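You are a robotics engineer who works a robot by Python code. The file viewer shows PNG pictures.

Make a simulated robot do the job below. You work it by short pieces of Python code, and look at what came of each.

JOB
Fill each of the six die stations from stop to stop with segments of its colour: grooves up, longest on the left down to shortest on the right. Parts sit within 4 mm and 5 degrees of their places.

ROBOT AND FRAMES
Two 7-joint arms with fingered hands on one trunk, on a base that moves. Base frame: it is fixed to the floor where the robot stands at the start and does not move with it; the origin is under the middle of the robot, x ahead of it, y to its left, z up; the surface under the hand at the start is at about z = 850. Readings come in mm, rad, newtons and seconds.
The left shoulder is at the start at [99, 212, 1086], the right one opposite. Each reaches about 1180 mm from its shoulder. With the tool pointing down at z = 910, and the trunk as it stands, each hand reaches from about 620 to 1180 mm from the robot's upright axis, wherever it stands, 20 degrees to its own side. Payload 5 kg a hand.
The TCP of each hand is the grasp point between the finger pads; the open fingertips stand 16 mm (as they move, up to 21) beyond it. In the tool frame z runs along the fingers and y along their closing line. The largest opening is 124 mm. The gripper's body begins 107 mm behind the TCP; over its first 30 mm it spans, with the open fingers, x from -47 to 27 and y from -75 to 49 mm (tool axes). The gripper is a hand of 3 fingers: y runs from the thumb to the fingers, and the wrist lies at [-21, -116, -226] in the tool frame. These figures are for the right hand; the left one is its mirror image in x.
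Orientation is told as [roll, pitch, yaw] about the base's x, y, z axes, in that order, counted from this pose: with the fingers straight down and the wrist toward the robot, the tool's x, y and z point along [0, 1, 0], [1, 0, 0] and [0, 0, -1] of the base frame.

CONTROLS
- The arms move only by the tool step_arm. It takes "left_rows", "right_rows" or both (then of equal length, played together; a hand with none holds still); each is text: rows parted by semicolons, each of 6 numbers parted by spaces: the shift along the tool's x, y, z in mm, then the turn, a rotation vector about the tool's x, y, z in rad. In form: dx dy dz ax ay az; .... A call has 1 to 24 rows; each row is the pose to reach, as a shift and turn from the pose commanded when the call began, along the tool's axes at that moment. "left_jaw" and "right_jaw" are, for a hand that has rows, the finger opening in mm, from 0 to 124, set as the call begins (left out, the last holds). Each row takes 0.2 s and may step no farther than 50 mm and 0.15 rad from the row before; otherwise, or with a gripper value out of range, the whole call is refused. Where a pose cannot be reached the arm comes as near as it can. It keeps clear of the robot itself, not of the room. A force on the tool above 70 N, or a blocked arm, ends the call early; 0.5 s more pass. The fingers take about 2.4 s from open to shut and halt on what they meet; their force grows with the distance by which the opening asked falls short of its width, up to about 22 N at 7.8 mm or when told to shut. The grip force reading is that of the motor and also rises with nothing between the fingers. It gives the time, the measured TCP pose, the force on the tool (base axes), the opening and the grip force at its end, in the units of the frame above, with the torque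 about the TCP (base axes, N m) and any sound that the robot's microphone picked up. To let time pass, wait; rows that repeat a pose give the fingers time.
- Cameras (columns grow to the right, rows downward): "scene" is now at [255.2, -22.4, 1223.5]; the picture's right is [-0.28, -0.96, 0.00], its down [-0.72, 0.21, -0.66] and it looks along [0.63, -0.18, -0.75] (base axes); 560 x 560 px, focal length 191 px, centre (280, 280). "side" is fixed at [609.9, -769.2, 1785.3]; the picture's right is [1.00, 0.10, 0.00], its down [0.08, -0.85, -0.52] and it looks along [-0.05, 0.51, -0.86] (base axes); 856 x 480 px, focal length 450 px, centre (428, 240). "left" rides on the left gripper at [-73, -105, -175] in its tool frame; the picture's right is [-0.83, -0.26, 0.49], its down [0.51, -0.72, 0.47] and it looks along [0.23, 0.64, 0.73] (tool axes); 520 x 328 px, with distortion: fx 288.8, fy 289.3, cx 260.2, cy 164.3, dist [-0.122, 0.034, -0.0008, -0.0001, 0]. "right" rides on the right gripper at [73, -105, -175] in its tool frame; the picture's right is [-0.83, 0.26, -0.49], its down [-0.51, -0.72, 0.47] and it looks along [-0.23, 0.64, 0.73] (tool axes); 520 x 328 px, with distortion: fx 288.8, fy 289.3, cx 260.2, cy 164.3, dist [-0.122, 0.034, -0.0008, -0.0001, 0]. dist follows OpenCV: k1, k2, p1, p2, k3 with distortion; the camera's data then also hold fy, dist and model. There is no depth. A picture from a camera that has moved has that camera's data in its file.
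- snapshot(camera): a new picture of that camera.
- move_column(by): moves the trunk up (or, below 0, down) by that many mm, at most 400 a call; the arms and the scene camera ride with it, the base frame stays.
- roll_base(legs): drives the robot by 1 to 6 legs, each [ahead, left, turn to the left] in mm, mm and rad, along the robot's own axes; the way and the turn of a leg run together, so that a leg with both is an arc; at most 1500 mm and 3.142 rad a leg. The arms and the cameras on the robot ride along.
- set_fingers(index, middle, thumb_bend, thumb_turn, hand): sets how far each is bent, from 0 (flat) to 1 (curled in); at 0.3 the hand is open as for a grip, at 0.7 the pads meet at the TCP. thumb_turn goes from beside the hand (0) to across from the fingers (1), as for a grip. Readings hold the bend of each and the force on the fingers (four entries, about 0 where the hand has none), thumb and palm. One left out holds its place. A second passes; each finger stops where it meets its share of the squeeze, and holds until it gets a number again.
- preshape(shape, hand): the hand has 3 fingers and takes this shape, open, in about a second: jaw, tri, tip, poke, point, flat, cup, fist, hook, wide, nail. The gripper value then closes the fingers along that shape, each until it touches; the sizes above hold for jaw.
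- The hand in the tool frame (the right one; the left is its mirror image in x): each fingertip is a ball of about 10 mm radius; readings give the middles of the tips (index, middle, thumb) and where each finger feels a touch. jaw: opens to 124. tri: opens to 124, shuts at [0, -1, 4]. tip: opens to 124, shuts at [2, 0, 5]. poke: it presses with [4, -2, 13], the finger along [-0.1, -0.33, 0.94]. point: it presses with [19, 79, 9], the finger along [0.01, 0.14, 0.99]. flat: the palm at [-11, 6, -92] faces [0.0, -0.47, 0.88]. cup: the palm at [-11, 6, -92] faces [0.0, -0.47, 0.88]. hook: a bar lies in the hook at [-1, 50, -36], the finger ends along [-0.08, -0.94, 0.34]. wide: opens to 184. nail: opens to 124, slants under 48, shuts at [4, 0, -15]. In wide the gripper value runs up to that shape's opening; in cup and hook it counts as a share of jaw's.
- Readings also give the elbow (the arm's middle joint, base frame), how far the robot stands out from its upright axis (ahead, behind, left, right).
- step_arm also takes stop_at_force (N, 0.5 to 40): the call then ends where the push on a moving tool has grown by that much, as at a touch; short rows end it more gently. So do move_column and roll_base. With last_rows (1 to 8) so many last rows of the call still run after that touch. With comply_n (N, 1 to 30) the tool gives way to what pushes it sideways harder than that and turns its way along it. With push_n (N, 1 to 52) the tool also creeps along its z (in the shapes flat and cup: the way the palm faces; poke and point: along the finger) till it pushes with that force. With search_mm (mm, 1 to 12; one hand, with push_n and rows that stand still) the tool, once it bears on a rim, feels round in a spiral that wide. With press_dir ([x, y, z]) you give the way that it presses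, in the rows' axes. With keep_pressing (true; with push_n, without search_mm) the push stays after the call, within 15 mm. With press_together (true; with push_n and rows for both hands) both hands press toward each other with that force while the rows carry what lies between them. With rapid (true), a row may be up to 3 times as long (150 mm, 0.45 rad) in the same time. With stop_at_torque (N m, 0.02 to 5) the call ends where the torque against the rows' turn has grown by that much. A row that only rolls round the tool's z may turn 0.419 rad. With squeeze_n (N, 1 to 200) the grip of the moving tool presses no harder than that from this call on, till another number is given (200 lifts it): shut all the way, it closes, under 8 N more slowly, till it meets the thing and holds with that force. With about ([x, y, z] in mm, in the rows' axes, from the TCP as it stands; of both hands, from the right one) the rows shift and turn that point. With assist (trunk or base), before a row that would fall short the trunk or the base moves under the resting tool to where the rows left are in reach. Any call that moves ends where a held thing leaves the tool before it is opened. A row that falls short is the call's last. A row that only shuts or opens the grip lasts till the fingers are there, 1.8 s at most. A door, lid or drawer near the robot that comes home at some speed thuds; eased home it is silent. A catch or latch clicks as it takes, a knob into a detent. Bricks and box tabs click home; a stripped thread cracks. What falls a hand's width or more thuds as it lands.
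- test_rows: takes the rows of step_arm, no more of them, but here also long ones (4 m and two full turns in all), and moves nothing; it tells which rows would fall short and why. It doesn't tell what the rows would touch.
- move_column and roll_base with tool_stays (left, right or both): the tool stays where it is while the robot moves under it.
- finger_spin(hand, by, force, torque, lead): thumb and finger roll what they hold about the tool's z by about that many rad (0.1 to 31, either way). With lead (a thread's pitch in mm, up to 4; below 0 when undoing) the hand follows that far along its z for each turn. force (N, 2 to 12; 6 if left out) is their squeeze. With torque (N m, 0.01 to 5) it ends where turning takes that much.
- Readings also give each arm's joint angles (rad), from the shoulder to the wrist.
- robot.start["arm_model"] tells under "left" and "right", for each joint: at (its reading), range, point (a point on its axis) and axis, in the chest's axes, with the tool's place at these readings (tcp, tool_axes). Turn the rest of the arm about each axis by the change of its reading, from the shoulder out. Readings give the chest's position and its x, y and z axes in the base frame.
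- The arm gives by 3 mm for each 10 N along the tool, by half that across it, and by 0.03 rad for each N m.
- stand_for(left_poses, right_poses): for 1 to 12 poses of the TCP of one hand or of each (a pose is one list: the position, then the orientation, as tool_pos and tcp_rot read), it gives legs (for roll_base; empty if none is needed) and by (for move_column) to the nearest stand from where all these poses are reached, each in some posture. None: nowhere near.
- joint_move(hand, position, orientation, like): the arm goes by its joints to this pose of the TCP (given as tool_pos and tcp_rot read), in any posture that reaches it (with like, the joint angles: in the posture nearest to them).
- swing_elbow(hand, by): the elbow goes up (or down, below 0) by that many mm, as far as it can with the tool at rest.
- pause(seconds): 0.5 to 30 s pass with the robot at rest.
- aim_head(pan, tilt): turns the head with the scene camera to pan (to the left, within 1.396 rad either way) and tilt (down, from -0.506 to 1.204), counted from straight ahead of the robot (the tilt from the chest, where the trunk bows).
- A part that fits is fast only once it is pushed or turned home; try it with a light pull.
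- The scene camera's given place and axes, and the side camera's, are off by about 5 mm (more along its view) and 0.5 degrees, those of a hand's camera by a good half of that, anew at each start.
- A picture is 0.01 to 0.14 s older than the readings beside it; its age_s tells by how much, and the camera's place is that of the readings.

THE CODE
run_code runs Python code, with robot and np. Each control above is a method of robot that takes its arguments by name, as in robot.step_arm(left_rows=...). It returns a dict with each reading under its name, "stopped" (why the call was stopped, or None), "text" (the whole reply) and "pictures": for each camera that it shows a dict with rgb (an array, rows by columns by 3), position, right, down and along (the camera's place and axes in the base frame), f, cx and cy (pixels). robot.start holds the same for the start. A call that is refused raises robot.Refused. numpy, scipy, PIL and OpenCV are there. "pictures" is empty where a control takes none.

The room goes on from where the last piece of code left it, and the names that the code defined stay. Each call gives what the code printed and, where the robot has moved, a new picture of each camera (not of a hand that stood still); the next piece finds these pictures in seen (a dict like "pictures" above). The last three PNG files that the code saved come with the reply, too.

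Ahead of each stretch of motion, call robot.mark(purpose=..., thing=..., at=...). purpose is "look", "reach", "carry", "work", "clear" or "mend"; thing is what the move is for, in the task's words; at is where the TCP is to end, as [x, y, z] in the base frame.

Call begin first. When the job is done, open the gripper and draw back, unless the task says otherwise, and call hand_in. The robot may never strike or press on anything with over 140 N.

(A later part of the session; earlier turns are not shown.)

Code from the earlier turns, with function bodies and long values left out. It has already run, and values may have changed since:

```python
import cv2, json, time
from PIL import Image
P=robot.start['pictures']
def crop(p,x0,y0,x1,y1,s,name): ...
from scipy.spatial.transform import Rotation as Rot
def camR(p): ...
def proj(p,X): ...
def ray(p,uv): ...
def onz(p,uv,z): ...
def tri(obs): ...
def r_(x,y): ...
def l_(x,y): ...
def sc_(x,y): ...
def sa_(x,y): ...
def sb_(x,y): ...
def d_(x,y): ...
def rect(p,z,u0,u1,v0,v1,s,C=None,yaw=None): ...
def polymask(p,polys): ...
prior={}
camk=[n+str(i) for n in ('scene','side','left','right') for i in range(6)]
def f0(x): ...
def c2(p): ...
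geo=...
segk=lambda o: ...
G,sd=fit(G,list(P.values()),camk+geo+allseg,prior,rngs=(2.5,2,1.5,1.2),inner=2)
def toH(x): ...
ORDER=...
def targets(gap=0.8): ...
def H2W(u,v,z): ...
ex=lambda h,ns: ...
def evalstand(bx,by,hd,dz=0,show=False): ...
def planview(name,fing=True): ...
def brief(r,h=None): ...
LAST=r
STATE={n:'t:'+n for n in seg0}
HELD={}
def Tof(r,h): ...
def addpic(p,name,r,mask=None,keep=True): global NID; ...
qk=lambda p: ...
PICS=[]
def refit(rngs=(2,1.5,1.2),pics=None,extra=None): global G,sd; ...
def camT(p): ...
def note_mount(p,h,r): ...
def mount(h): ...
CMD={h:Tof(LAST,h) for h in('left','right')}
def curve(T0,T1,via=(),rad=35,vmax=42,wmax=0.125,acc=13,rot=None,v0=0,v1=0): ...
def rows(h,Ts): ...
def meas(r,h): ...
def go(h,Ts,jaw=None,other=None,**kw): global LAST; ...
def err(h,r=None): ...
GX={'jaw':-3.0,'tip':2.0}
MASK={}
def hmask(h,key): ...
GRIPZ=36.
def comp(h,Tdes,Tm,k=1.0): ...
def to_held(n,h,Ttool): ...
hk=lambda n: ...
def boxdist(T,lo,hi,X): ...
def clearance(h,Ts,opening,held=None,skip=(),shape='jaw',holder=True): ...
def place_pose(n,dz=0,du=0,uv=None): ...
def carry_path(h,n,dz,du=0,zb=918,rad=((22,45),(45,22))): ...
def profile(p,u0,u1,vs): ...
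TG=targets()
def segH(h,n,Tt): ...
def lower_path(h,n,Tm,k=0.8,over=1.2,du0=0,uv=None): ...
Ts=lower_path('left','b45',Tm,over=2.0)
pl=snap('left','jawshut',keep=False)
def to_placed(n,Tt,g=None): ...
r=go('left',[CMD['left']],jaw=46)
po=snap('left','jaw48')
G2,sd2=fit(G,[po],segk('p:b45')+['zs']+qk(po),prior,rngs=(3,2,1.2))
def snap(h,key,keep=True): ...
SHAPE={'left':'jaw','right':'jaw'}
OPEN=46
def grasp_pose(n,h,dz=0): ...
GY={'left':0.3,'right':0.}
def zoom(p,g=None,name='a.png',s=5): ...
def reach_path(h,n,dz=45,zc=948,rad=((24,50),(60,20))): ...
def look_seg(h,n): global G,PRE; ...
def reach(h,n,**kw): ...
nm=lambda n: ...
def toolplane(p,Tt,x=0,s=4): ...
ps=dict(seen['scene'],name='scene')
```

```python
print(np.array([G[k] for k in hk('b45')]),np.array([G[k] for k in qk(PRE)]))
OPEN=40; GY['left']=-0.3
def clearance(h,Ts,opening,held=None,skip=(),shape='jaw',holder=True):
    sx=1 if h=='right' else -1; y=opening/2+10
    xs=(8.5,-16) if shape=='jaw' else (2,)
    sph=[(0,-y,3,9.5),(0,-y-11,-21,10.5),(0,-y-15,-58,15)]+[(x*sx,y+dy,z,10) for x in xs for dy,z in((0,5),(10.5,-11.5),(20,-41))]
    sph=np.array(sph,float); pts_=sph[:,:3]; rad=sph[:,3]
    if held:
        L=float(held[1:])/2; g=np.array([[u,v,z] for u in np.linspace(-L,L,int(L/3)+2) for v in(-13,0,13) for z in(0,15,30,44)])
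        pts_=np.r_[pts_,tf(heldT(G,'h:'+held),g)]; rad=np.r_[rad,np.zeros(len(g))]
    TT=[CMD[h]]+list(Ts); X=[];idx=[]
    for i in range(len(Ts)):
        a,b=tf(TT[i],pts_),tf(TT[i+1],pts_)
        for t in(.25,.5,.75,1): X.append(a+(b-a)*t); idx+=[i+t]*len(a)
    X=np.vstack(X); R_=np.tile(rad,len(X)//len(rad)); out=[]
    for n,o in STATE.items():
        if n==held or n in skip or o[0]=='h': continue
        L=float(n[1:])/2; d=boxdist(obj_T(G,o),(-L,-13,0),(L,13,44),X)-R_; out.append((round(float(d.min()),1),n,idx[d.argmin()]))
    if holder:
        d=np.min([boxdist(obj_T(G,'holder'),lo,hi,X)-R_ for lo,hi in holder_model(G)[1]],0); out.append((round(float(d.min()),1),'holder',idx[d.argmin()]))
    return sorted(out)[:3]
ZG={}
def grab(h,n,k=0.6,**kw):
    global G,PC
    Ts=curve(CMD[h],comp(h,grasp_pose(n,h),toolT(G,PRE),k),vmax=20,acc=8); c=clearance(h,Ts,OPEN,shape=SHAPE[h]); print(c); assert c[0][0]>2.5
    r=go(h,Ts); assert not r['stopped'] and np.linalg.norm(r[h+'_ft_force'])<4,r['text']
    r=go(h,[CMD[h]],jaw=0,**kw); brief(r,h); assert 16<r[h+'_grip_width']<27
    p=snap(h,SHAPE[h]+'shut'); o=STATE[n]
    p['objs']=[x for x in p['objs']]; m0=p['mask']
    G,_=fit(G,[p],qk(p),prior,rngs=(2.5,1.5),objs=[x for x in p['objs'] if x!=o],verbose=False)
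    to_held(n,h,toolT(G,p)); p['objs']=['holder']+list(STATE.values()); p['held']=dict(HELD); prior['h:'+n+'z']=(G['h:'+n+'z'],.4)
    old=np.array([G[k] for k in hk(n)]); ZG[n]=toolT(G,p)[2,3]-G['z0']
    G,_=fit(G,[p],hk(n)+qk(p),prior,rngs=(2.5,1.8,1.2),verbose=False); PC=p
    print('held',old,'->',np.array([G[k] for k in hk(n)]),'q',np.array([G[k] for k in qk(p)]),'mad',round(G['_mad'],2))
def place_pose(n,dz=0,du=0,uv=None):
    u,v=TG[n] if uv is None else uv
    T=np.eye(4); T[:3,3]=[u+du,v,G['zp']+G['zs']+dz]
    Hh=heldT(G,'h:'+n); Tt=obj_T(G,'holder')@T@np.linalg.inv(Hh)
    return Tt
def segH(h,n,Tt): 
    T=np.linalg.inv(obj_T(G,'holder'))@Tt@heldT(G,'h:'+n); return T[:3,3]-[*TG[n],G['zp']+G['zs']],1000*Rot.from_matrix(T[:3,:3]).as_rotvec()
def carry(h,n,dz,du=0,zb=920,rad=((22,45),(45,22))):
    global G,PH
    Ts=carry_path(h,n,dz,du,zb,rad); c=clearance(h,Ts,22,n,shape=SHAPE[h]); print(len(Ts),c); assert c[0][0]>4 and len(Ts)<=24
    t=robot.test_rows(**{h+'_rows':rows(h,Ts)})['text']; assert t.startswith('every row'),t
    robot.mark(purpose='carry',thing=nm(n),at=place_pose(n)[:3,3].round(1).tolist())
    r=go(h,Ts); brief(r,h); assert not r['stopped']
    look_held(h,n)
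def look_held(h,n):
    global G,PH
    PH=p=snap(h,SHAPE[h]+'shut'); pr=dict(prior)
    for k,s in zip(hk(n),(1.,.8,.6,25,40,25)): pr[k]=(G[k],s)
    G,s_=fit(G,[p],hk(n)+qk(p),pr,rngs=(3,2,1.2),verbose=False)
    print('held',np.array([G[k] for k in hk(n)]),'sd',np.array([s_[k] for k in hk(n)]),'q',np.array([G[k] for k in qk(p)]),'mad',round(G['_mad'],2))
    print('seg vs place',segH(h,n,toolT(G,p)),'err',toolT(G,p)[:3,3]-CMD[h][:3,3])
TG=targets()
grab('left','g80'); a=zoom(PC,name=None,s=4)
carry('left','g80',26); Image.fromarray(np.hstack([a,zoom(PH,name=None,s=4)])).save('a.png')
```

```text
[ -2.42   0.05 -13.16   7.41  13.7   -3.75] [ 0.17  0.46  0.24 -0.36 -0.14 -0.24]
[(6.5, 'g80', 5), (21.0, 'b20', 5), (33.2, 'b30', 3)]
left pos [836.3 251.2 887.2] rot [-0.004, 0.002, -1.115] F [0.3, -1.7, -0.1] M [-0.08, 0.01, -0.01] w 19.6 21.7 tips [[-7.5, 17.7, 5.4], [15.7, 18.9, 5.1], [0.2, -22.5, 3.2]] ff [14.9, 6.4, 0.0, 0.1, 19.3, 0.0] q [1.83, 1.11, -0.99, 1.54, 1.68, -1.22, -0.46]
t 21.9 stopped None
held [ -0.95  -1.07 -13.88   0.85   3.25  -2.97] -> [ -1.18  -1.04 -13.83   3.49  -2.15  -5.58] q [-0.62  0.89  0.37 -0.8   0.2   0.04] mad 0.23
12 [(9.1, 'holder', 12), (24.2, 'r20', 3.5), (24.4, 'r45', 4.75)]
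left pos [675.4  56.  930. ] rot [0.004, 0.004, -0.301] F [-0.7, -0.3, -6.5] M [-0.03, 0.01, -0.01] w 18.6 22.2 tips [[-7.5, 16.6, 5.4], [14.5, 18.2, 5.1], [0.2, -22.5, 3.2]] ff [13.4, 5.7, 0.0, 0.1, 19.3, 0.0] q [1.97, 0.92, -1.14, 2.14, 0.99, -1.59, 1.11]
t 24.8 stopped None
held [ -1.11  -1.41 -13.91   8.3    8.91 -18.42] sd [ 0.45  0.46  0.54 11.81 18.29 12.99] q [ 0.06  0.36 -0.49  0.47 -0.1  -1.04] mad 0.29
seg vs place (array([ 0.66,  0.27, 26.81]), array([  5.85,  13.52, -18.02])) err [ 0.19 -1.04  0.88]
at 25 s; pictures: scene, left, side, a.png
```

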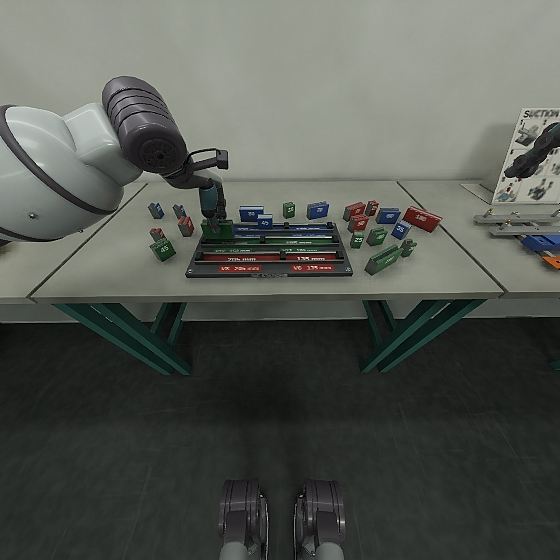

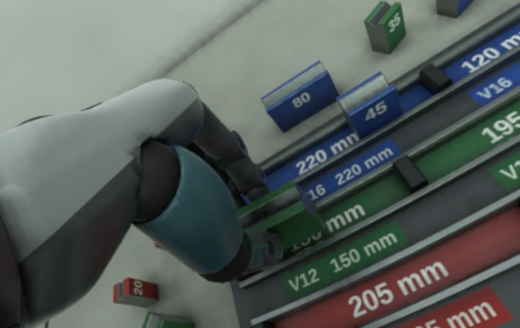

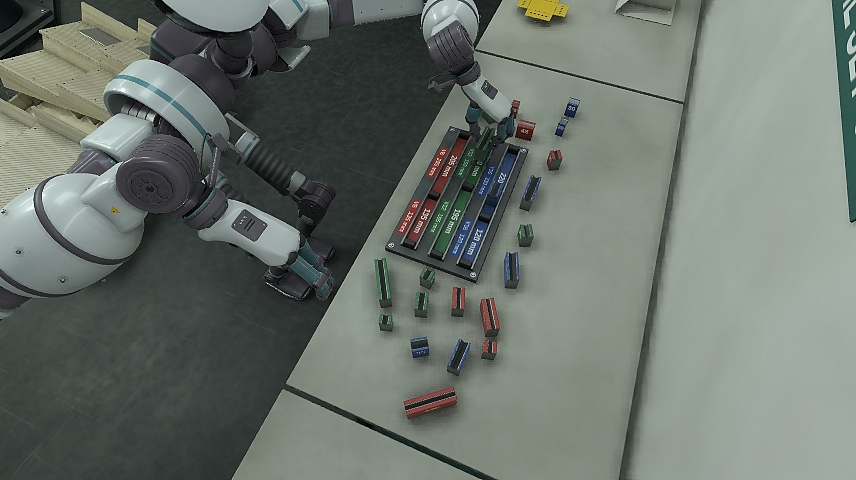

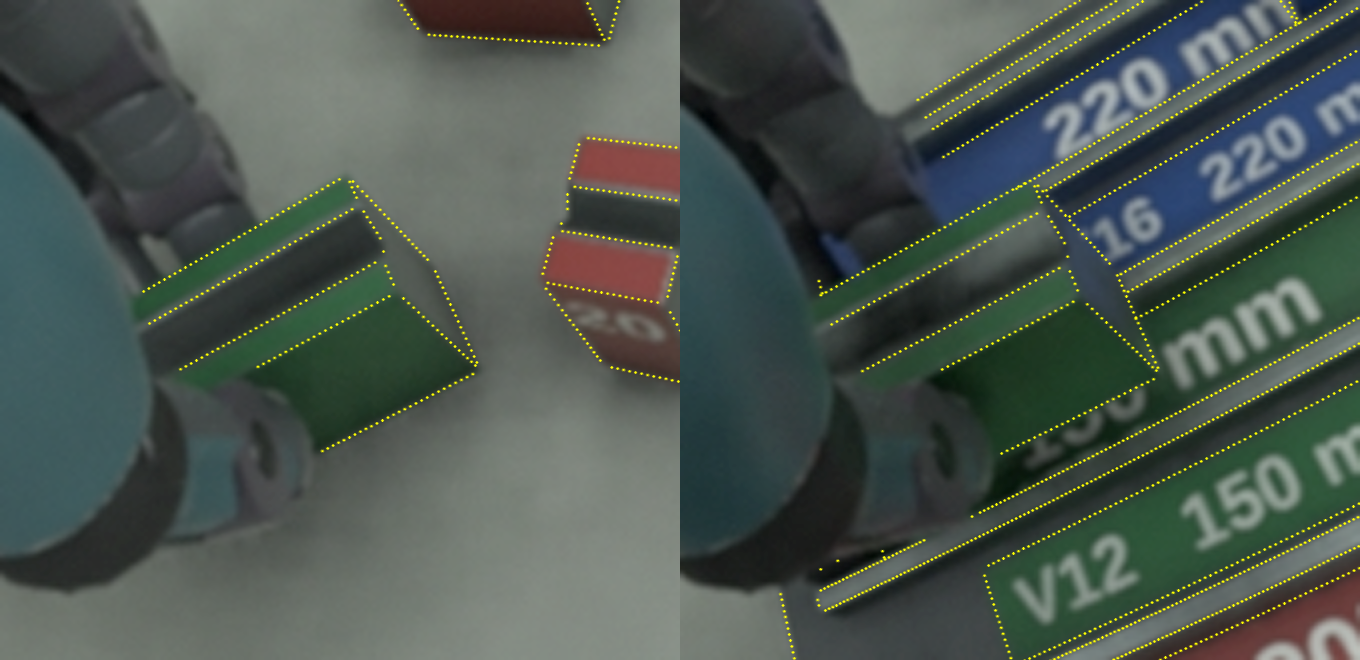

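```python
wgt=lambda n:float(n[1:])*0.083
def lower(h,n,du0=0,over=0.8,k=0.7,uv=None):
    global G,PL
    Ts=lower_path(h,n,toolT(G,PH),k=k,over=over,du0=du0,uv=uv); print(len(Ts),clearance(h,Ts[:-3],22,n,shape=SHAPE[h]))
    r=go(h,Ts,stop_at_force=wgt(n)+7); brief(r,h)
    if r['stopped']:
        Tm=Tof(r,h); CMD[h]=Ts[-1].copy(); CMD[h][2,3]=Tm[2,3]
    PL=p=snap(h,SHAPE[h]+'shut',keep=False); pr=dict(prior)
    for k_,s in zip(hk(n),(1.,.8,.6,25,40,25)): pr[k_]=(G[k_],s)
    g,_=fit(G,[p],hk(n)+qk(p),pr,rngs=(2.5,1.8,1.2),verbose=False); PL['g']=g
    T=np.linalg.inv(obj_T(G,'holder'))@toolT(g,p)@heldT(g,'h:'+n); d=T[:3,3]-[*TG[n],G['zp']+G['zs']]
    print('down: seg vs place',d,1000*Rot.from_matrix(T[:3,:3]).as_rotvec(),'cmd z',CMD[h][2,3].round(1))
    F=np.array(r[h+'_ft_force'])
    return abs(d[2])<2.5 and F[2]>-.45*wgt(n)-.5 and np.abs(d[:2]).max()<2.0 and np.abs(F[:2]).max()<4
def release(h,n):
    global G,PO
    robot.mark(purpose='clear',thing=nm(n),at=CMD[h][:3,3].round(1).tolist())
    r=go(h,[CMD[h]],jaw=OPEN); print('open',r[h+'_grip_width'],r[h+'_ft_force'],r[h+'_finger forces'],r['stopped'])
    to_placed(n,toolT(PL['g'],PL),PL['g']); PO=p=snap(h,SHAPE[h]+'48')
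    G,s_=fit(G,[p],segk('p:'+n)+qk(p),prior,rngs=(2.5,1.8,1.2),verbose=False)
    print('placed',n,np.array([G[k] for k in segk('p:'+n)])-[*TG[n],0],'sd',np.array([s_[k] for k in segk('p:'+n)]),'mad',round(G['_mad'],2))
MASK['jaw48']+=MASK['jawshut']
ok=lower('left','g80'); print(ok)
if ok: release('left','g80'); zoom(PO,s=4)
else: zoom(PL,PL['g'])
```

```text
9 [(1.7, 'holder', 5.75), (77.7, 'b45', 0.25), (85.5, 'r45', 2.75)]
left pos [675.9  57.4 904.5] rot [-0.006, 0.008, -0.278] F [-0.5, 0.6, -0.5] M [0.02, -0.03, 0.03] w 18.6 22.4 tips [[-7.5, 16.6, 5.4], [14.5, 18.2, 5.1], [0.2, -22.5, 3.2]] ff [13.6, 6.1, 0.0, 0.1, 20.8, 0.0] q [1.93, 0.93, -1.14, 2.14, 0.95, -1.57, 1.14]
t 26.8 stopped None
down: seg vs place [-0.18 -0.46  0.51] [16.76  1.65 -1.81] cmd z 902.5
True
open 41.5 [0.5, 0.0, -0.8] [0.0, 0.0, 0.0, 0.0, 0.0, 0.1] None
placed g80 [-0.06 -0.03  0.38] sd [ 0.3   0.37 12.91] mad 0.31
at 29 s; pictures: scene, left, side, a.png
```

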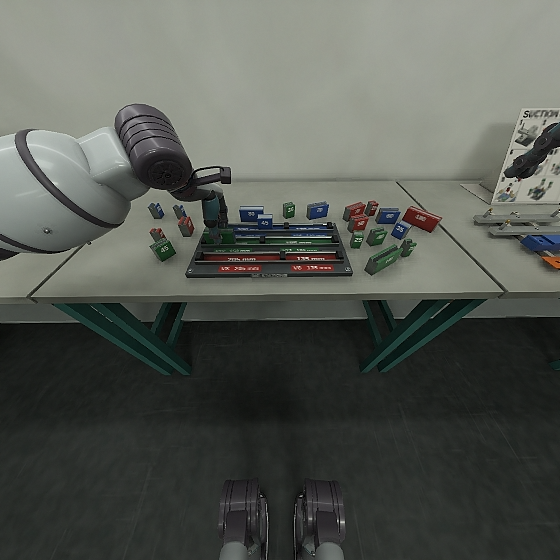

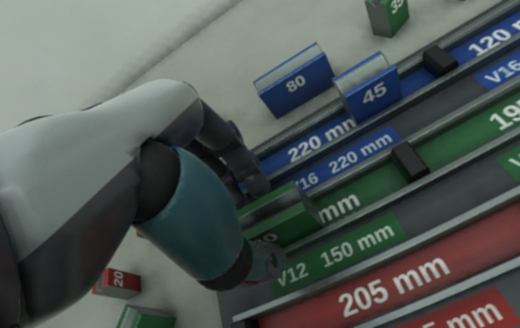

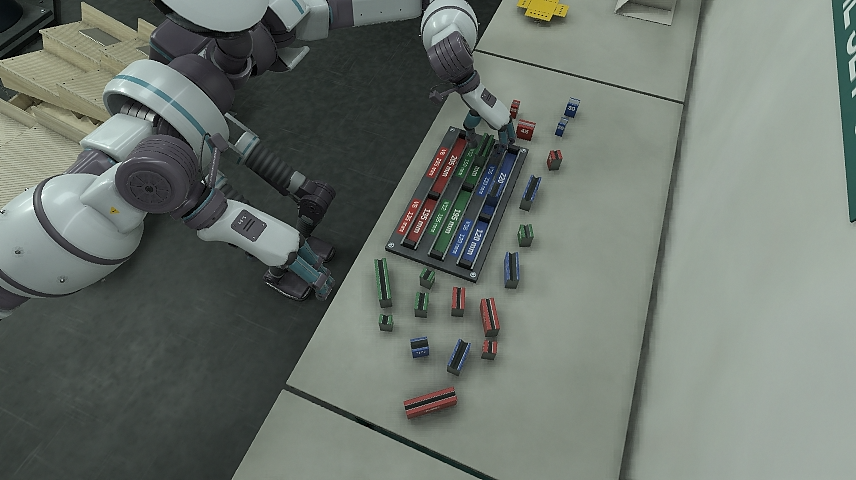

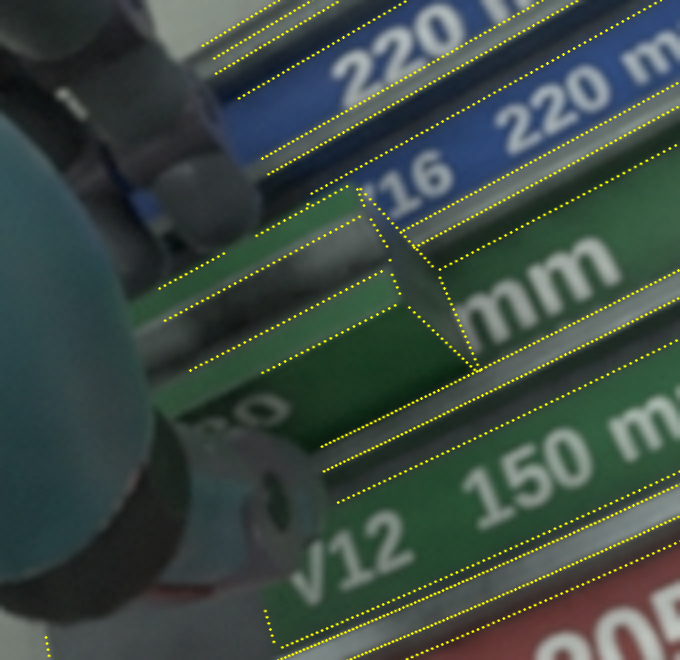

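```python
def lower_path(h,n,Tm,k=0.8,over=1.2,du0=0,uv=None):
    Tf=comp(h,place_pose(n,uv=uv),Tm,k); Tf[2,3]=place_pose(n)[2,3]
    T0=CMD[h]; H0=T0[2,3]-Tf[2,3]; zs=[]; z=H0
    lat=np.linalg.norm((Tf-T0)[:2,3])
    while z>-over+1e-6:
        step=min(3.5 if (z>H0-7 and lat>3) else 5,max(1.2,(z-1)*.55)); z=max(z-step,-over); zs.append(z)
    rv=Rot.from_matrix(T0[:3,:3].T@Tf[:3,:3]).as_rotvec(); out=[]
    for z in zs:
        t=np.clip((H0-z)/9,0,1); a=1-(1-t)**1.5
        T=np.eye(4); T[:3,:3]=T0[:3,:3]@Rot.from_rotvec(rv*a).as_matrix()
        T[:3,3]=T0[:3,3]*(1-a)+Tf[:3,3]*a; T[2,3]=Tf[2,3]+z; out.append(T)
    return out
def carry(h,n,du=0,dz=30):
    best=None
    for zb,r1,r2 in [(922,(25,50),(50,25)),(928,(25,50),(35,25)),(932,(25,45),(24,24)),(934,(20,30),(16,18)),(940,(18,20),(12,18))]:
        Ts=carry_path(h,n,dz,du,zb,(r1,r2)); c=clearance(h,Ts,22,n,shape=SHAPE[h])
        if best is None or c[0][0]>best[1][0][0]+.2: best=(Ts,c,zb)
        if c[0][0]>=min(8,abs(du)-1 if du else 8): break
    Ts,c,zb=best; print(len(Ts),zb,c); assert c[0][0]>4 and len(Ts)<=24
    t=robot.test_rows(**{h+'_rows':rows(h,Ts)})['text']; assert t.startswith('every row'),t
    robot.mark(purpose='carry',thing=nm(n),at=place_pose(n)[:3,3].round(1).tolist())
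    r=go(h,Ts); brief(r,h); assert not r['stopped']
    look_held(h,n)
def brief(r,h):
    print(h,np.array(r[h+'_tool_pos']),'F',r[h+'_ft_force'],'w',r[h+'_grip_width'],r[h+'_grasp_force'],'ff',r[h+'_finger forces'][:2],r[h+'_finger forces'][4],'q',np.round(r[h+'_joint angles'],2).tolist(),'t',r['time_s'],r['stopped'] or '')
def fetch(h,n,du=0,**kw):
    d=reach(h,n,**kw); assert np.abs(d[:2]).max()<3 and abs(d[2])<120 and G['_mad']<.45
    grab(h,n); a=zoom(PC,name=None,s=3); carry(h,n,du)
    Image.fromarray(np.hstack([zoom(PRE,name=None,s=3),a,zoom(PH,name=None,s=3)])).save('a.png')
fetch('left','g45',du=7)
```

```text
12 [(6.3, 'g80', 0.25), (14.2, 'holder', 0.25), (26.4, 'g45', 12)]
left [686.2 216.  933. ] F [0.7, -0.4, 0.9] w 41.2 0.1 ff [0.0, 0.0] 0.0 q [2.22, 1.08, -1.44, 2.15, 1.05, -1.95, 1.88] t 32.3 
look g45 shift [-0.58  0.56  7.01] sd [ 0.29  0.38 20.18] q [ 1.65 -0.55  1.37 -0.43 -1.31 -1.54] mad 0.37 err [-1.16 -0.28 -0.43]
[(6.5, 'g45', 5), (10.5, 'r20', 5), (52.6, 'holder', 5)]
left [687.3 216.6 888.1] F [-0.4, 0.1, 0.2] w 22.5 22.0 ff [5.0, 4.4] 9.7 q [2.15, 1.09, -1.46, 2.16, 0.99, -1.9, 1.91] t 35.0 
held [ -4.42  -0.65 -14.12   1.3   -1.36  -1.54] -> [ -3.76   0.25 -14.09   0.07  -1.56  -2.8 ] q [ 0.84 -1.72 -0.59 -0.6   0.72  0.48] mad 0.32
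14 932 [(7.1, 'g80', 12.5), (16.6, 'r20', 0.25), (20.8, 'holder', 14)]
left [652.1 -12.2 932.9] F [0.1, 0.3, -4.0] w 21.5 22.5 ff [13.1, 8.0] 20.9 q [2.23, 0.82, -1.44, 2.12, 1.04, -1.52, 1.3] t 38.2 
held [ -3.33   0.69 -13.94  -1.1    3.34  -4.59] sd [ 0.43  0.51  0.55 16.4  19.72 18.62] q [ 0.65 -0.4   0.47 -0.52 -0.12  0.36] mad 0.3
seg vs place (array([ 6.57, -0.18, 30.02]), array([-5.81,  4.92, -1.43])) err [-0.19  0.84 -0.12]
at 38 s; pictures: scene, left, side, a.png
```

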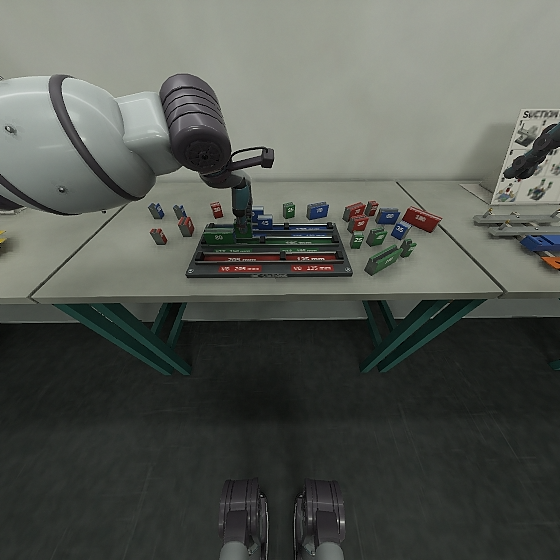

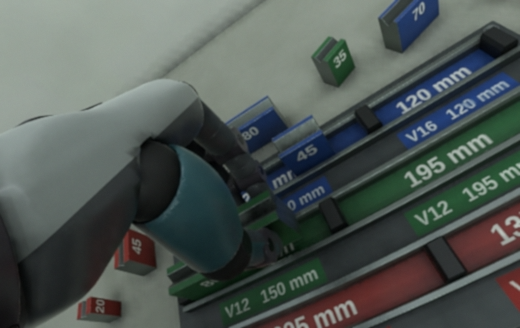

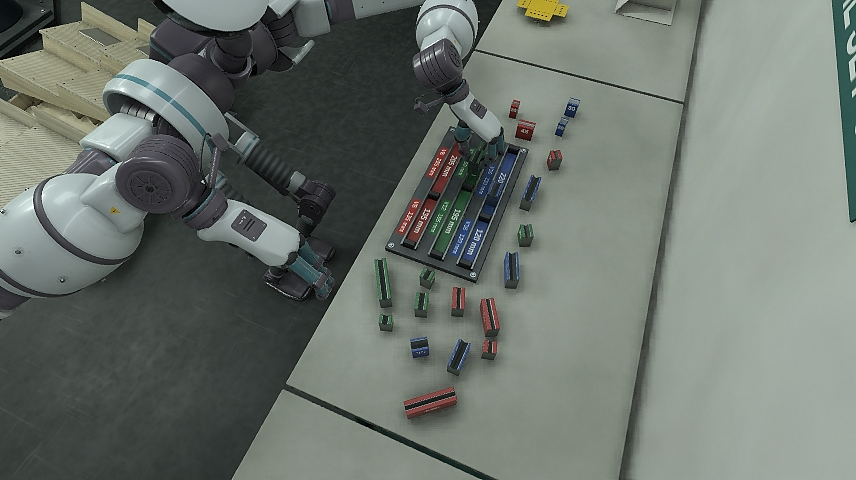

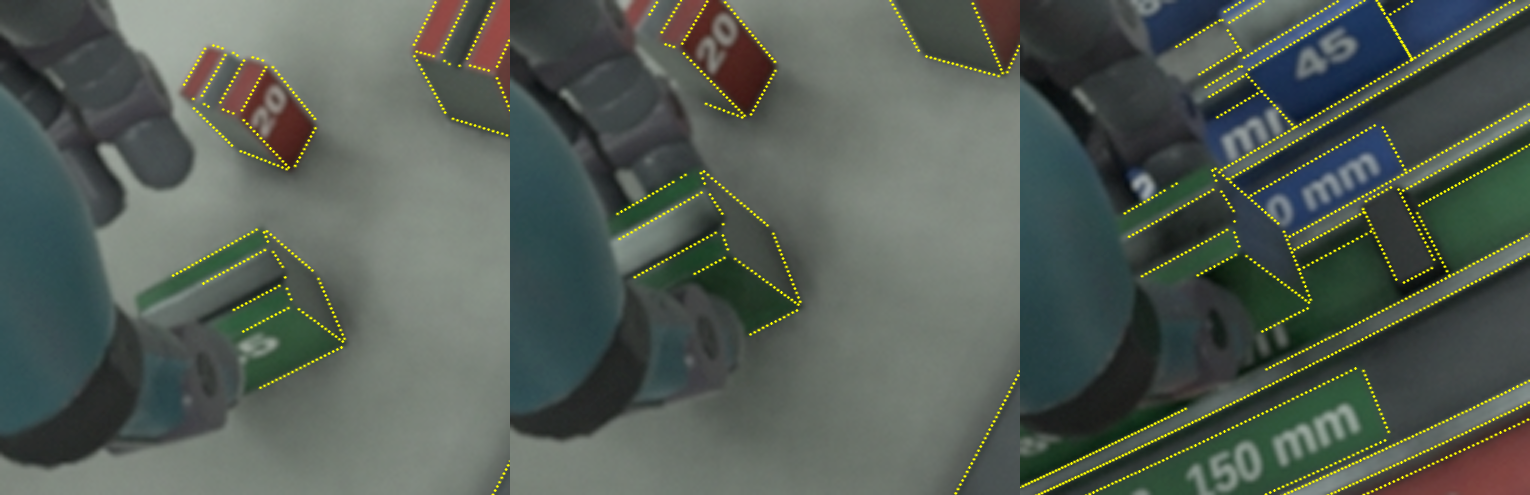

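```python
def put(h,n,**kw):
    ok=lower(h,n,**kw)
    if ok: release(h,n); zoom(PO,s=3,name='b.png')
    else: zoom(PL,PL['g'],name='b.png')
    assert ok,'not seated as expected'
put('left','g45')
fetch('left','r45')
```

```text
10 [(1.4, 'g80', 4), (1.8, 'holder', 5), (28.8, 'b45', 7)]
left [653.8  -5.7 903.7] F [0.5, -0.3, -0.9] w 21.7 22.3 ff [13.6, 8.4] 21.0 q [2.2, 0.84, -1.47, 2.14, 0.99, -1.49, 1.32] t 40.4 
down: seg vs place [0.79 0.03 0.59] [ 6.37  6.09 -1.05] cmd z 902.5
open 40.2 [-0.2, 0.1, 0.5] [0.1, 0.1, 0.1, 0.0, 0.1, 0.0] None
placed g45 [ 0.84 -0.2   1.  ] sd [ 0.42  0.42 23.21] mad 0.32
17 [(6.8, 'g45', 0.25), (9.9, 'g80', 0.25), (14.3, 'holder', 0.25)]
left [783.7 156.3 932.1] F [-0.3, 0.8, 0.4] w 40.4 0.0 ff [0.1, 0.0] 0.0 q [2.11, 0.96, -1.28, 1.44, 2.05, -1.44, -1.03] t 45.6 
look r45 shift [ 0.33 -0.26  6.68] sd [ 0.29  0.29 14.73] q [-0.64  1.02  0.81 -0.85  0.42  0.05] mad 0.32 err [-0.5   0.22  0.15]
[(7.2, 'r45', 5), (19.7, 'holder', 5), (31.2, 'r20', 5)]
left [784.5 158.6 886.4] F [-1.1, 0.2, 0.8] w 22.6 21.9 ff [12.0, 7.1] 19.0 q [2.05, 0.97, -1.28, 1.46, 2.02, -1.4, -1.04] t 48.6 
held [ -3.74   0.64 -13.45   4.88   0.99  -2.  ] -> [ -4.    -0.08 -13.45   7.92  -6.88  -9.19] q [-0.53  0.95  0.61  0.15  0.33 -0.19] mad 0.32
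18 922 [(11.1, 'g45', 9.75), (11.1, 'g80', 9), (20.8, 'holder', 18)]
left [ 524.5 -190.8  934. ] F [0.8, -0.2, -4.0] w 21.7 21.9 ff [12.2, 6.8] 18.9 q [2.31, 0.37, -1.53, 2.06, 1.07, -1.68, 1.67] t 52.7 
held [ -3.46  -0.21 -13.53  11.45 -10.    -7.37] sd [ 0.54  0.46  0.53 14.29 19.15 17.26] q [-0.16  0.59  1.43 -0.51 -1.31 -0.63] mad 0.3
seg vs place (array([ 1.42, -0.47, 31.2 ]), array([ 3.75, -8.27, -0.9 ])) err [-0.61 -0.47  1.3 ]
at 53 s; pictures: scene, left, side, b.png, a.png
```

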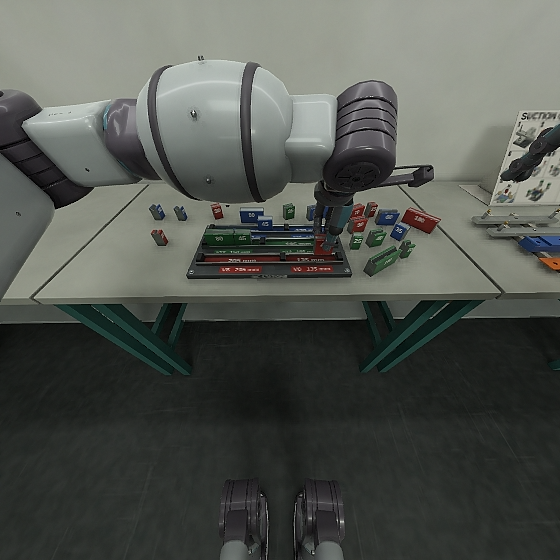

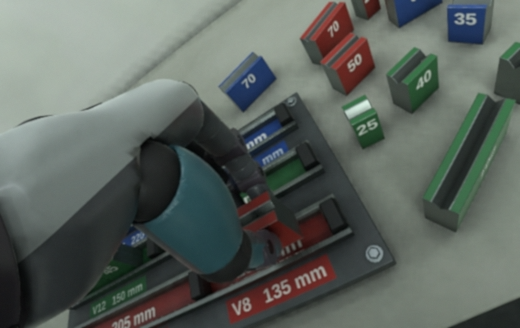

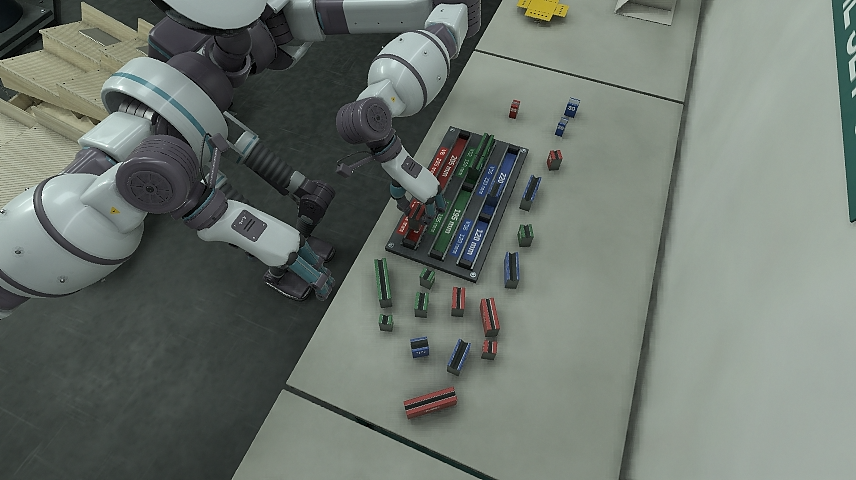

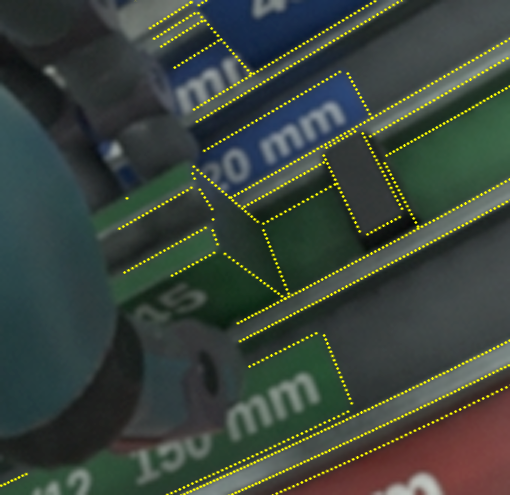

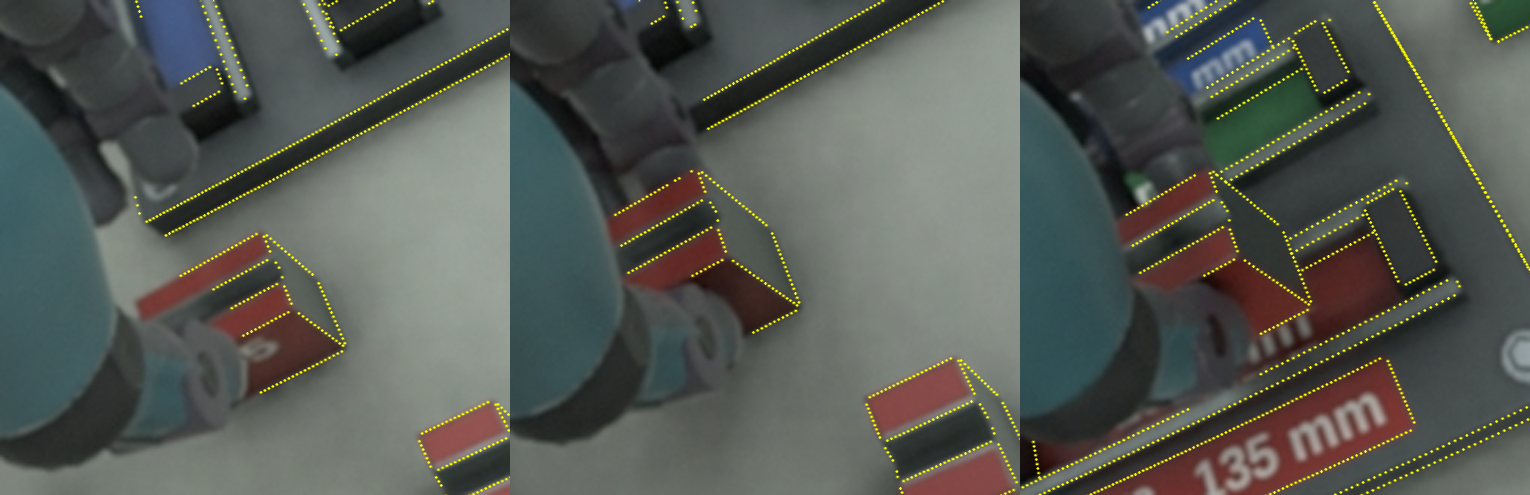

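```python
if 'zs' not in geo: geo.append('zs')
def refit(rngs=(1.3,1.2),pics=None,extra=None):
    global G,sd,TG
    pics=pics or PICS
    obs=sorted({o for p in pics for o in p['objs'] if o!='holder'})
    fr=camk+geo+[k for p in pics for k in qk(p)]+[k for o in obs for k in (segk(o)+([o+'z',o+'rx',o+'ry'] if o[0]=='h' else []))]
    G,sd=fit(G,pics,fr,prior,rngs=rngs,extra=extra,verbose=False,inner=1); TG=targets()
    print({k:round(G[k],2) for k in ('hx','hy','hyaw','z0','zp','zs','pitch','cl','sw','se','ri','rb','rh','sh','_mad')})
    print(np.c_[np.array([G[k] for k in camk]).reshape(4,6),np.array([sd[k] for k in camk]).reshape(4,6)][2:])
    print({n:(np.array([G[k] for k in segk(o)])-[*TG[n],0]).round(1).tolist() for n,o in STATE.items() if o[0]=='p'})
t=time.time(); refit(); print(time.time()-t); print(segH('left','r45',toolT(G,PH)))
put('left','r45')
SHAPE['left']='tip'
Ts=reach_path('left','r20',dz=52,zc=952); c=clearance('left',Ts,OPEN); print(len(Ts),c); assert c[0][0]>4
t=robot.test_rows(left_rows=rows('left',Ts))['text']; assert t.startswith('every row'),t
robot.mark(purpose='reach',thing=nm('r20'),at=grasp_pose('r20','left')[:3,3].round(1).tolist())
r=go('left',Ts); brief(r,'left')
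r=robot.preshape(shape='tip',hand='left'); LAST=r; brief(r,'left'); print(r['left_fingertips'],r['left_bend'])
```

```text
{'hx': 622.02, 'hy': -75.57, 'hyaw': -300.04, 'z0': 851.65, 'zp': 865.65, 'zs': 1.94, 'pitch': 70.17, 'cl': 6.88, 'sw': 11.46, 'se': 11.55, 'ri': 15.3, 'rb': 14.16, 'rh': 11.25, 'sh': 18.75, '_mad': 0.26}
[[ 1.02  1.34 -6.23  0.73  2.31  0.76  0.41  0.41  0.61  0.6   0.59  0.66]
 [ 2.9   1.39 -0.48 -3.19 -2.85 -0.45  0.91  0.76  0.85  1.4   1.61  1.14]]
{'g45': [1.1, -0.3, 4.1], 'g80': [-0.2, -0.1, 7.1], 'b45': [-0.1, 0.4, 2.2]}
20.262820720672607
(array([ 0.75, -0.17, 30.59]), array([ 0.86, -1.82, -2.71]))
9 [(2.0, 'holder', 4.25), (91.7, 'g25', 6), (96.9, 'g100', 0.25)]
left [ 523.2 -191.2  904.1] F [1.9, -1.5, -0.6] w 21.7 22.0 ff [12.9, 8.1] 18.5 q [2.26, 0.38, -1.56, 2.07, 1.01, -1.67, 1.69] t 54.7 
down: seg vs place [0.49 0.13 0.39] [14.09  5.92 -5.33] cmd z 902.2
open 39.4 [0.3, 0.0, -0.1] [0.0, 0.0, 0.0, 0.1, 0.1, 0.0] None
placed r45 [ 0.82 -0.27 -9.62] sd [ 0.33  0.42 20.29] mad 0.27
17 [(6.4, 'r45', 0.25), (14.1, 'holder', 0.25), (25.2, 'g45', 8.5)]
left [759.6 235.1 941.2] F [-0.3, -0.1, 0.5] w 39.5 0.1 ff [0.1, 0.0] 0.0 q [2.1, 1.11, -1.29, 1.52, 2.1, -1.47, -1.11] t 60.4 
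left [759.4 234.9 941.4] F [1.0, -0.7, 0.4] w 111.1 0.1 ff [0.0, 0.0] 0.0 q [2.1, 1.11, -1.29, 1.52, 2.1, -1.48, -1.1] t 61.3 
[[-0.7, 70.2, 3.7], [13.2, -4.9, -53.9], [0.6, -71.8, 2.9]] [0.31, 0.92, 0.34, 0.98]
at 61 s; pictures: scene, left, side, b.png
```

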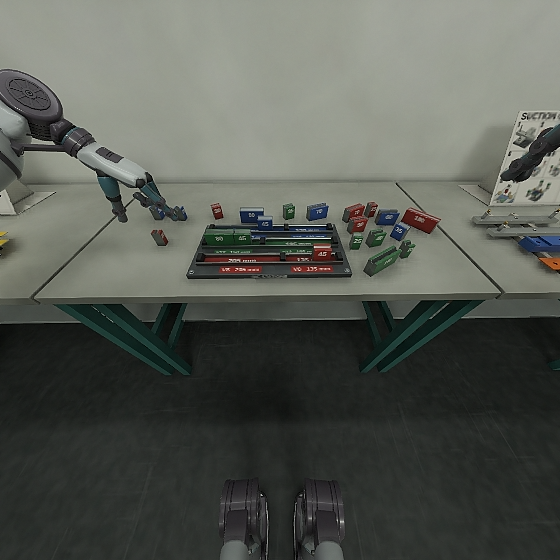

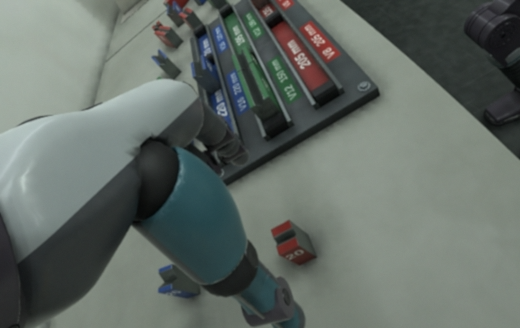

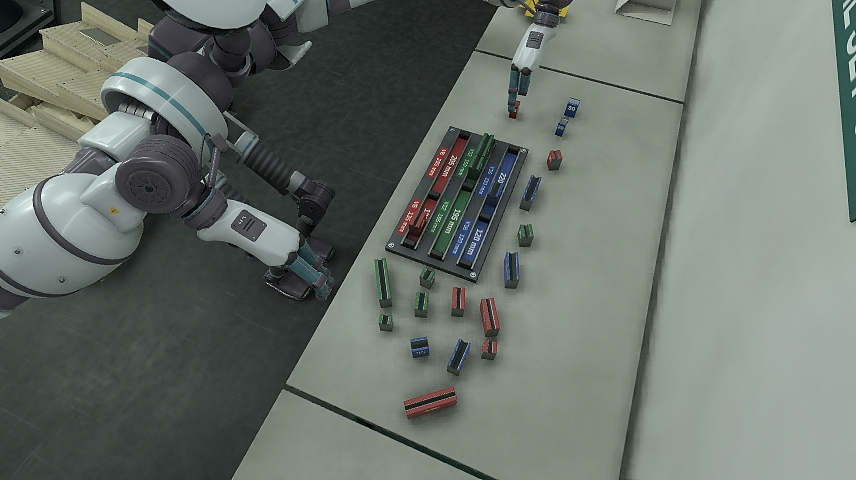

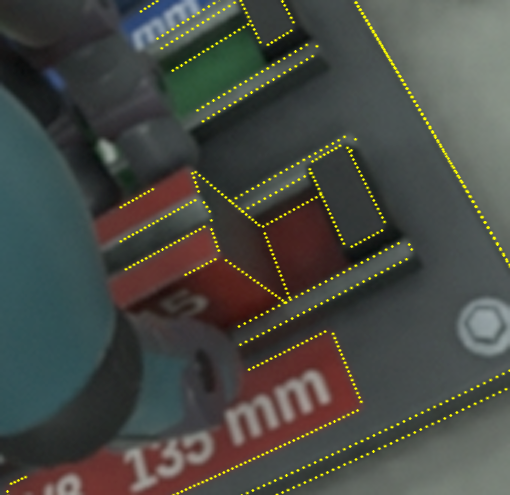

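```python
GX['tip']=1.2
MASK['tip48']=P['left'] and [[(0,100),(180,70),(235,115),(252,150),(248,170),(228,178),(250,235),(263,262),(292,275),(310,328),(0,328)]]
look_seg('left','r20'); a=zoom(PRE,name=None,s=4)
Ts=curve(CMD['left'],comp('left',grasp_pose('r20','left'),toolT(G,PRE),.6),vmax=9,acc=5); print(len(Ts),clearance('left',Ts,124,shape='tip'),clearance('left',Ts,40,shape='tip'))
r=go('left',Ts,jaw=OPEN); brief(r,'left'); print(r['left_fingertips'])
MASK['tip48']=MASK['jaw48']; MASK['tipshut']=MASK['jawshut']
look_seg('left','r20'); print(tf(np.linalg.inv(toolT(G,PRE)),obj_T(G,'t:r20')[None,:3,3]))
Image.fromarray(np.hstack([a,zoom(PRE,name=None,s=4)])).save('a.png')
```

```text
look r20 shift [ 0.14 -0.01  0.43] sd [ 0.32  0.35 18.15] q [-0.13 -0.35  0.33 -0.43  0.05 -0.24] mad 0.27 err [-0.3  -0.62  1.59]
8 [(41.9, 'holder', 8), (48.9, 'r20', 8), (57.4, 'g80', 8)] [(6.9, 'r20', 8), (78.7, 'holder', 8), (97.7, 'g80', 8)]
left [757.6 236.5 886.6] F [0.0, -0.2, -0.6] w 40.2 0.0 ff [0.1, 0.0] 0.0 q [2.04, 1.11, -1.32, 1.53, 2.08, -1.41, -1.14] t 66.8 
[[-1.1, 28.2, 5.8], [13.1, -4.2, -56.8], [-0.2, -30.8, 2.8]]
look r20 shift [ 0.09 -0.33 -2.95] sd [ 0.26  0.42 12.89] q [ 0.07 -0.76  1.66 -1.1   0.42  0.56] mad 0.27 err [-0.75 -0.66 -0.67]
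[[-0.41 -0.26 34.38]]
at 67 s; pictures: scene, left, side, a.png
```

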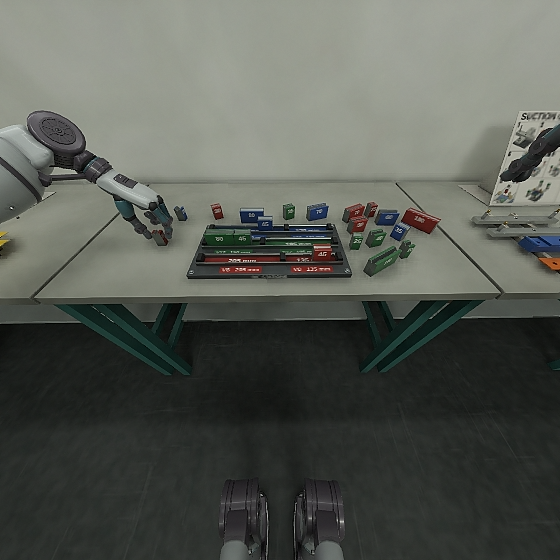

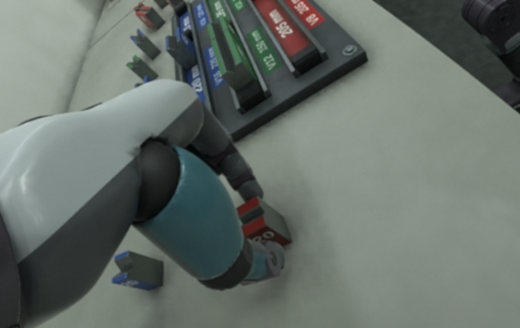

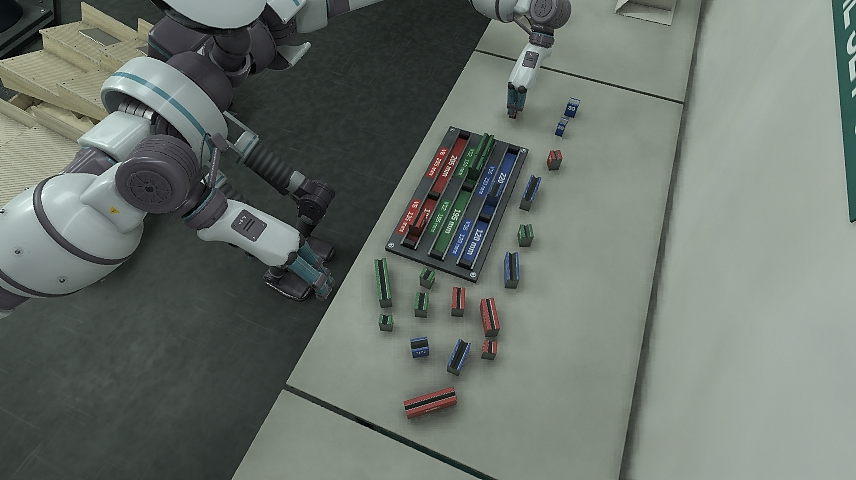

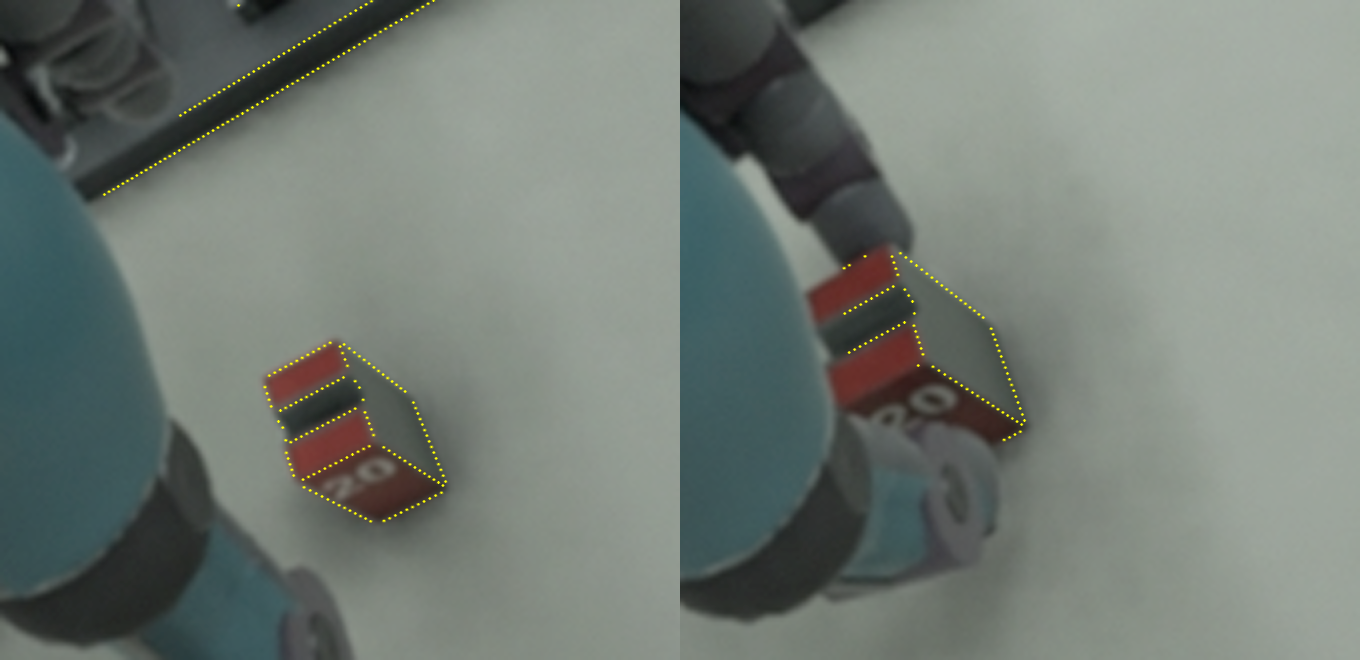

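```python
MASK['tipshut']=[[(0,100),(180,70),(238,135),(262,175),(264,190),(238,201),(239,212),(245,231),(268,229),(282,240),(285,258),(272,268),(248,272),(222,285),(198,277),(130,228),(100,280),(50,328),(0,328)]]
MASK['tip48']=[[(0,100),(180,70),(240,130),(262,175),(264,190),(238,201),(239,212),(246,234),(268,234),(284,244),(290,266),(282,282),(245,290),(222,296),(198,286),(135,232),(100,280),(50,328),(0,328)]]
def pinch(h,n,**kw):
    global G,PC
    r=go(h,[CMD[h]],jaw=0,**kw); brief(r,h); print(r[h+'_fingertips']); assert 15<r[h+'_grip_width']<27
    p=snap(h,SHAPE[h]+'shut'); o=STATE[n]
    G,_=fit(G,[p],qk(p),prior,rngs=(2.5,1.5),objs=[x for x in p['objs'] if x!=o],verbose=False)
    to_held(n,h,toolT(G,p)); p['objs']=['holder']+list(STATE.values()); p['held']=dict(HELD); prior['h:'+n+'z']=(G['h:'+n+'z'],.4)
    old=np.array([G[k] for k in hk(n)])
    G,_=fit(G,[p],hk(n)+qk(p),prior,rngs=(2.5,1.8,1.2),verbose=False); PC=p
    print('held',old,'->',np.array([G[k] for k in hk(n)]),'mad',round(G['_mad'],2))
def grab(h,n,k=0.6,**kw):
    Ts=curve(CMD[h],comp(h,grasp_pose(n,h),toolT(G,PRE),k),vmax=20,acc=8); c=clearance(h,Ts,OPEN,shape=SHAPE[h]); print(c); assert c[0][0]>2.5
    r=go(h,Ts); assert not r['stopped'] and np.linalg.norm(r[h+'_ft_force'])<4,r['text']
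    pinch(h,n,**kw)
def adapt(n):
    # the place of n from its nominal one, kept clear of placed neighbours and of the stops
    T0=targets(); c=n[0]; si=0 if n in ORDER[c][0] else 1; names=ORDER[c][si]; i=names.index(n); L=float(n[1:])
    a,b=stations(G,c)[si]; m=(a+b)/2; half=(STN[c][si]+6.1)/2; a,b=m-half,m+half
    lo=a+sum(float(x[1:]) for x in names[:i])+L/2; hi=b-sum(float(x[1:]) for x in names[i+1:])-L/2; u=T0[n][0]
    if i>0 and STATE[names[i-1]][0]=='p':
        lo=G['p:'+names[i-1]+'x']+float(names[i-1][1:])/2+L/2; u=np.clip(u,lo+min(.7,(hi-lo)*.35),lo+1.0)
    if i<len(names)-1 and STATE[names[i+1]][0]=='p':
        hi=G['p:'+names[i+1]+'x']-float(names[i+1][1:])/2-L/2; u=np.clip(u,hi-1.0,hi-min(.7,(hi-lo)*.35))
    TG[n]=np.array([u,T0[n][1]]); print('place',n,'%.1f'%(u-T0[n][0]),'room left/right %.1f %.1f'%(u-lo,hi-u))
pinch('left','r20'); a=zoom(PC,name=None,s=4); adapt('r20'); carry('left','r20',du=7)
Image.fromarray(np.hstack([a,zoom(PH,name=None,s=4)])).save('a.png')
```

```text
left [757.6 236.6 886.6] F [0.0, 0.2, -1.3] w 20.5 22.3 ff [20.2, 0.0] 20.6 q [2.04, 1.11, -1.32, 1.53, 2.08, -1.41, -1.14] t 68.3 
[[-1.2, 17.5, 5.0], [12.2, -4.5, -63.2], [0.5, -22.5, 3.0]]
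held [  0.6   -0.37 -12.56   5.53   3.62  -5.58] -> [  0.43  -0.61 -12.55  -5.78  -5.58 -20.46] mad 0.26
place r20 0.7 room left/right 0.7 1.5
19 932 [(6.8, 'r45', 17.5), (13.2, 'holder', 19), (21.7, 'g80', 7.5)]
left [ 512.1 -228.3  931.5] F [0.1, 0.0, -2.3] w 20.2 22.4 ff [20.2, 0.0] 20.2 q [2.33, 0.29, -1.56, 2.01, 1.06, -1.68, 1.72] t 72.7 
held [  0.97  -0.71 -12.66  -8.29 -12.48 -19.47] sd [ 0.47  0.49  0.54 19.57 20.76 17.58] q [-0.66  0.09 -0.18  1.13 -0.52 -1.56] mad 0.25
seg vs place (array([ 8.93, -0.18, 29.91]), array([ 1.35, -6.79,  2.07])) err [-0.53 -1.13  0.02]
at 73 s; pictures: scene, left, side, a.png
```

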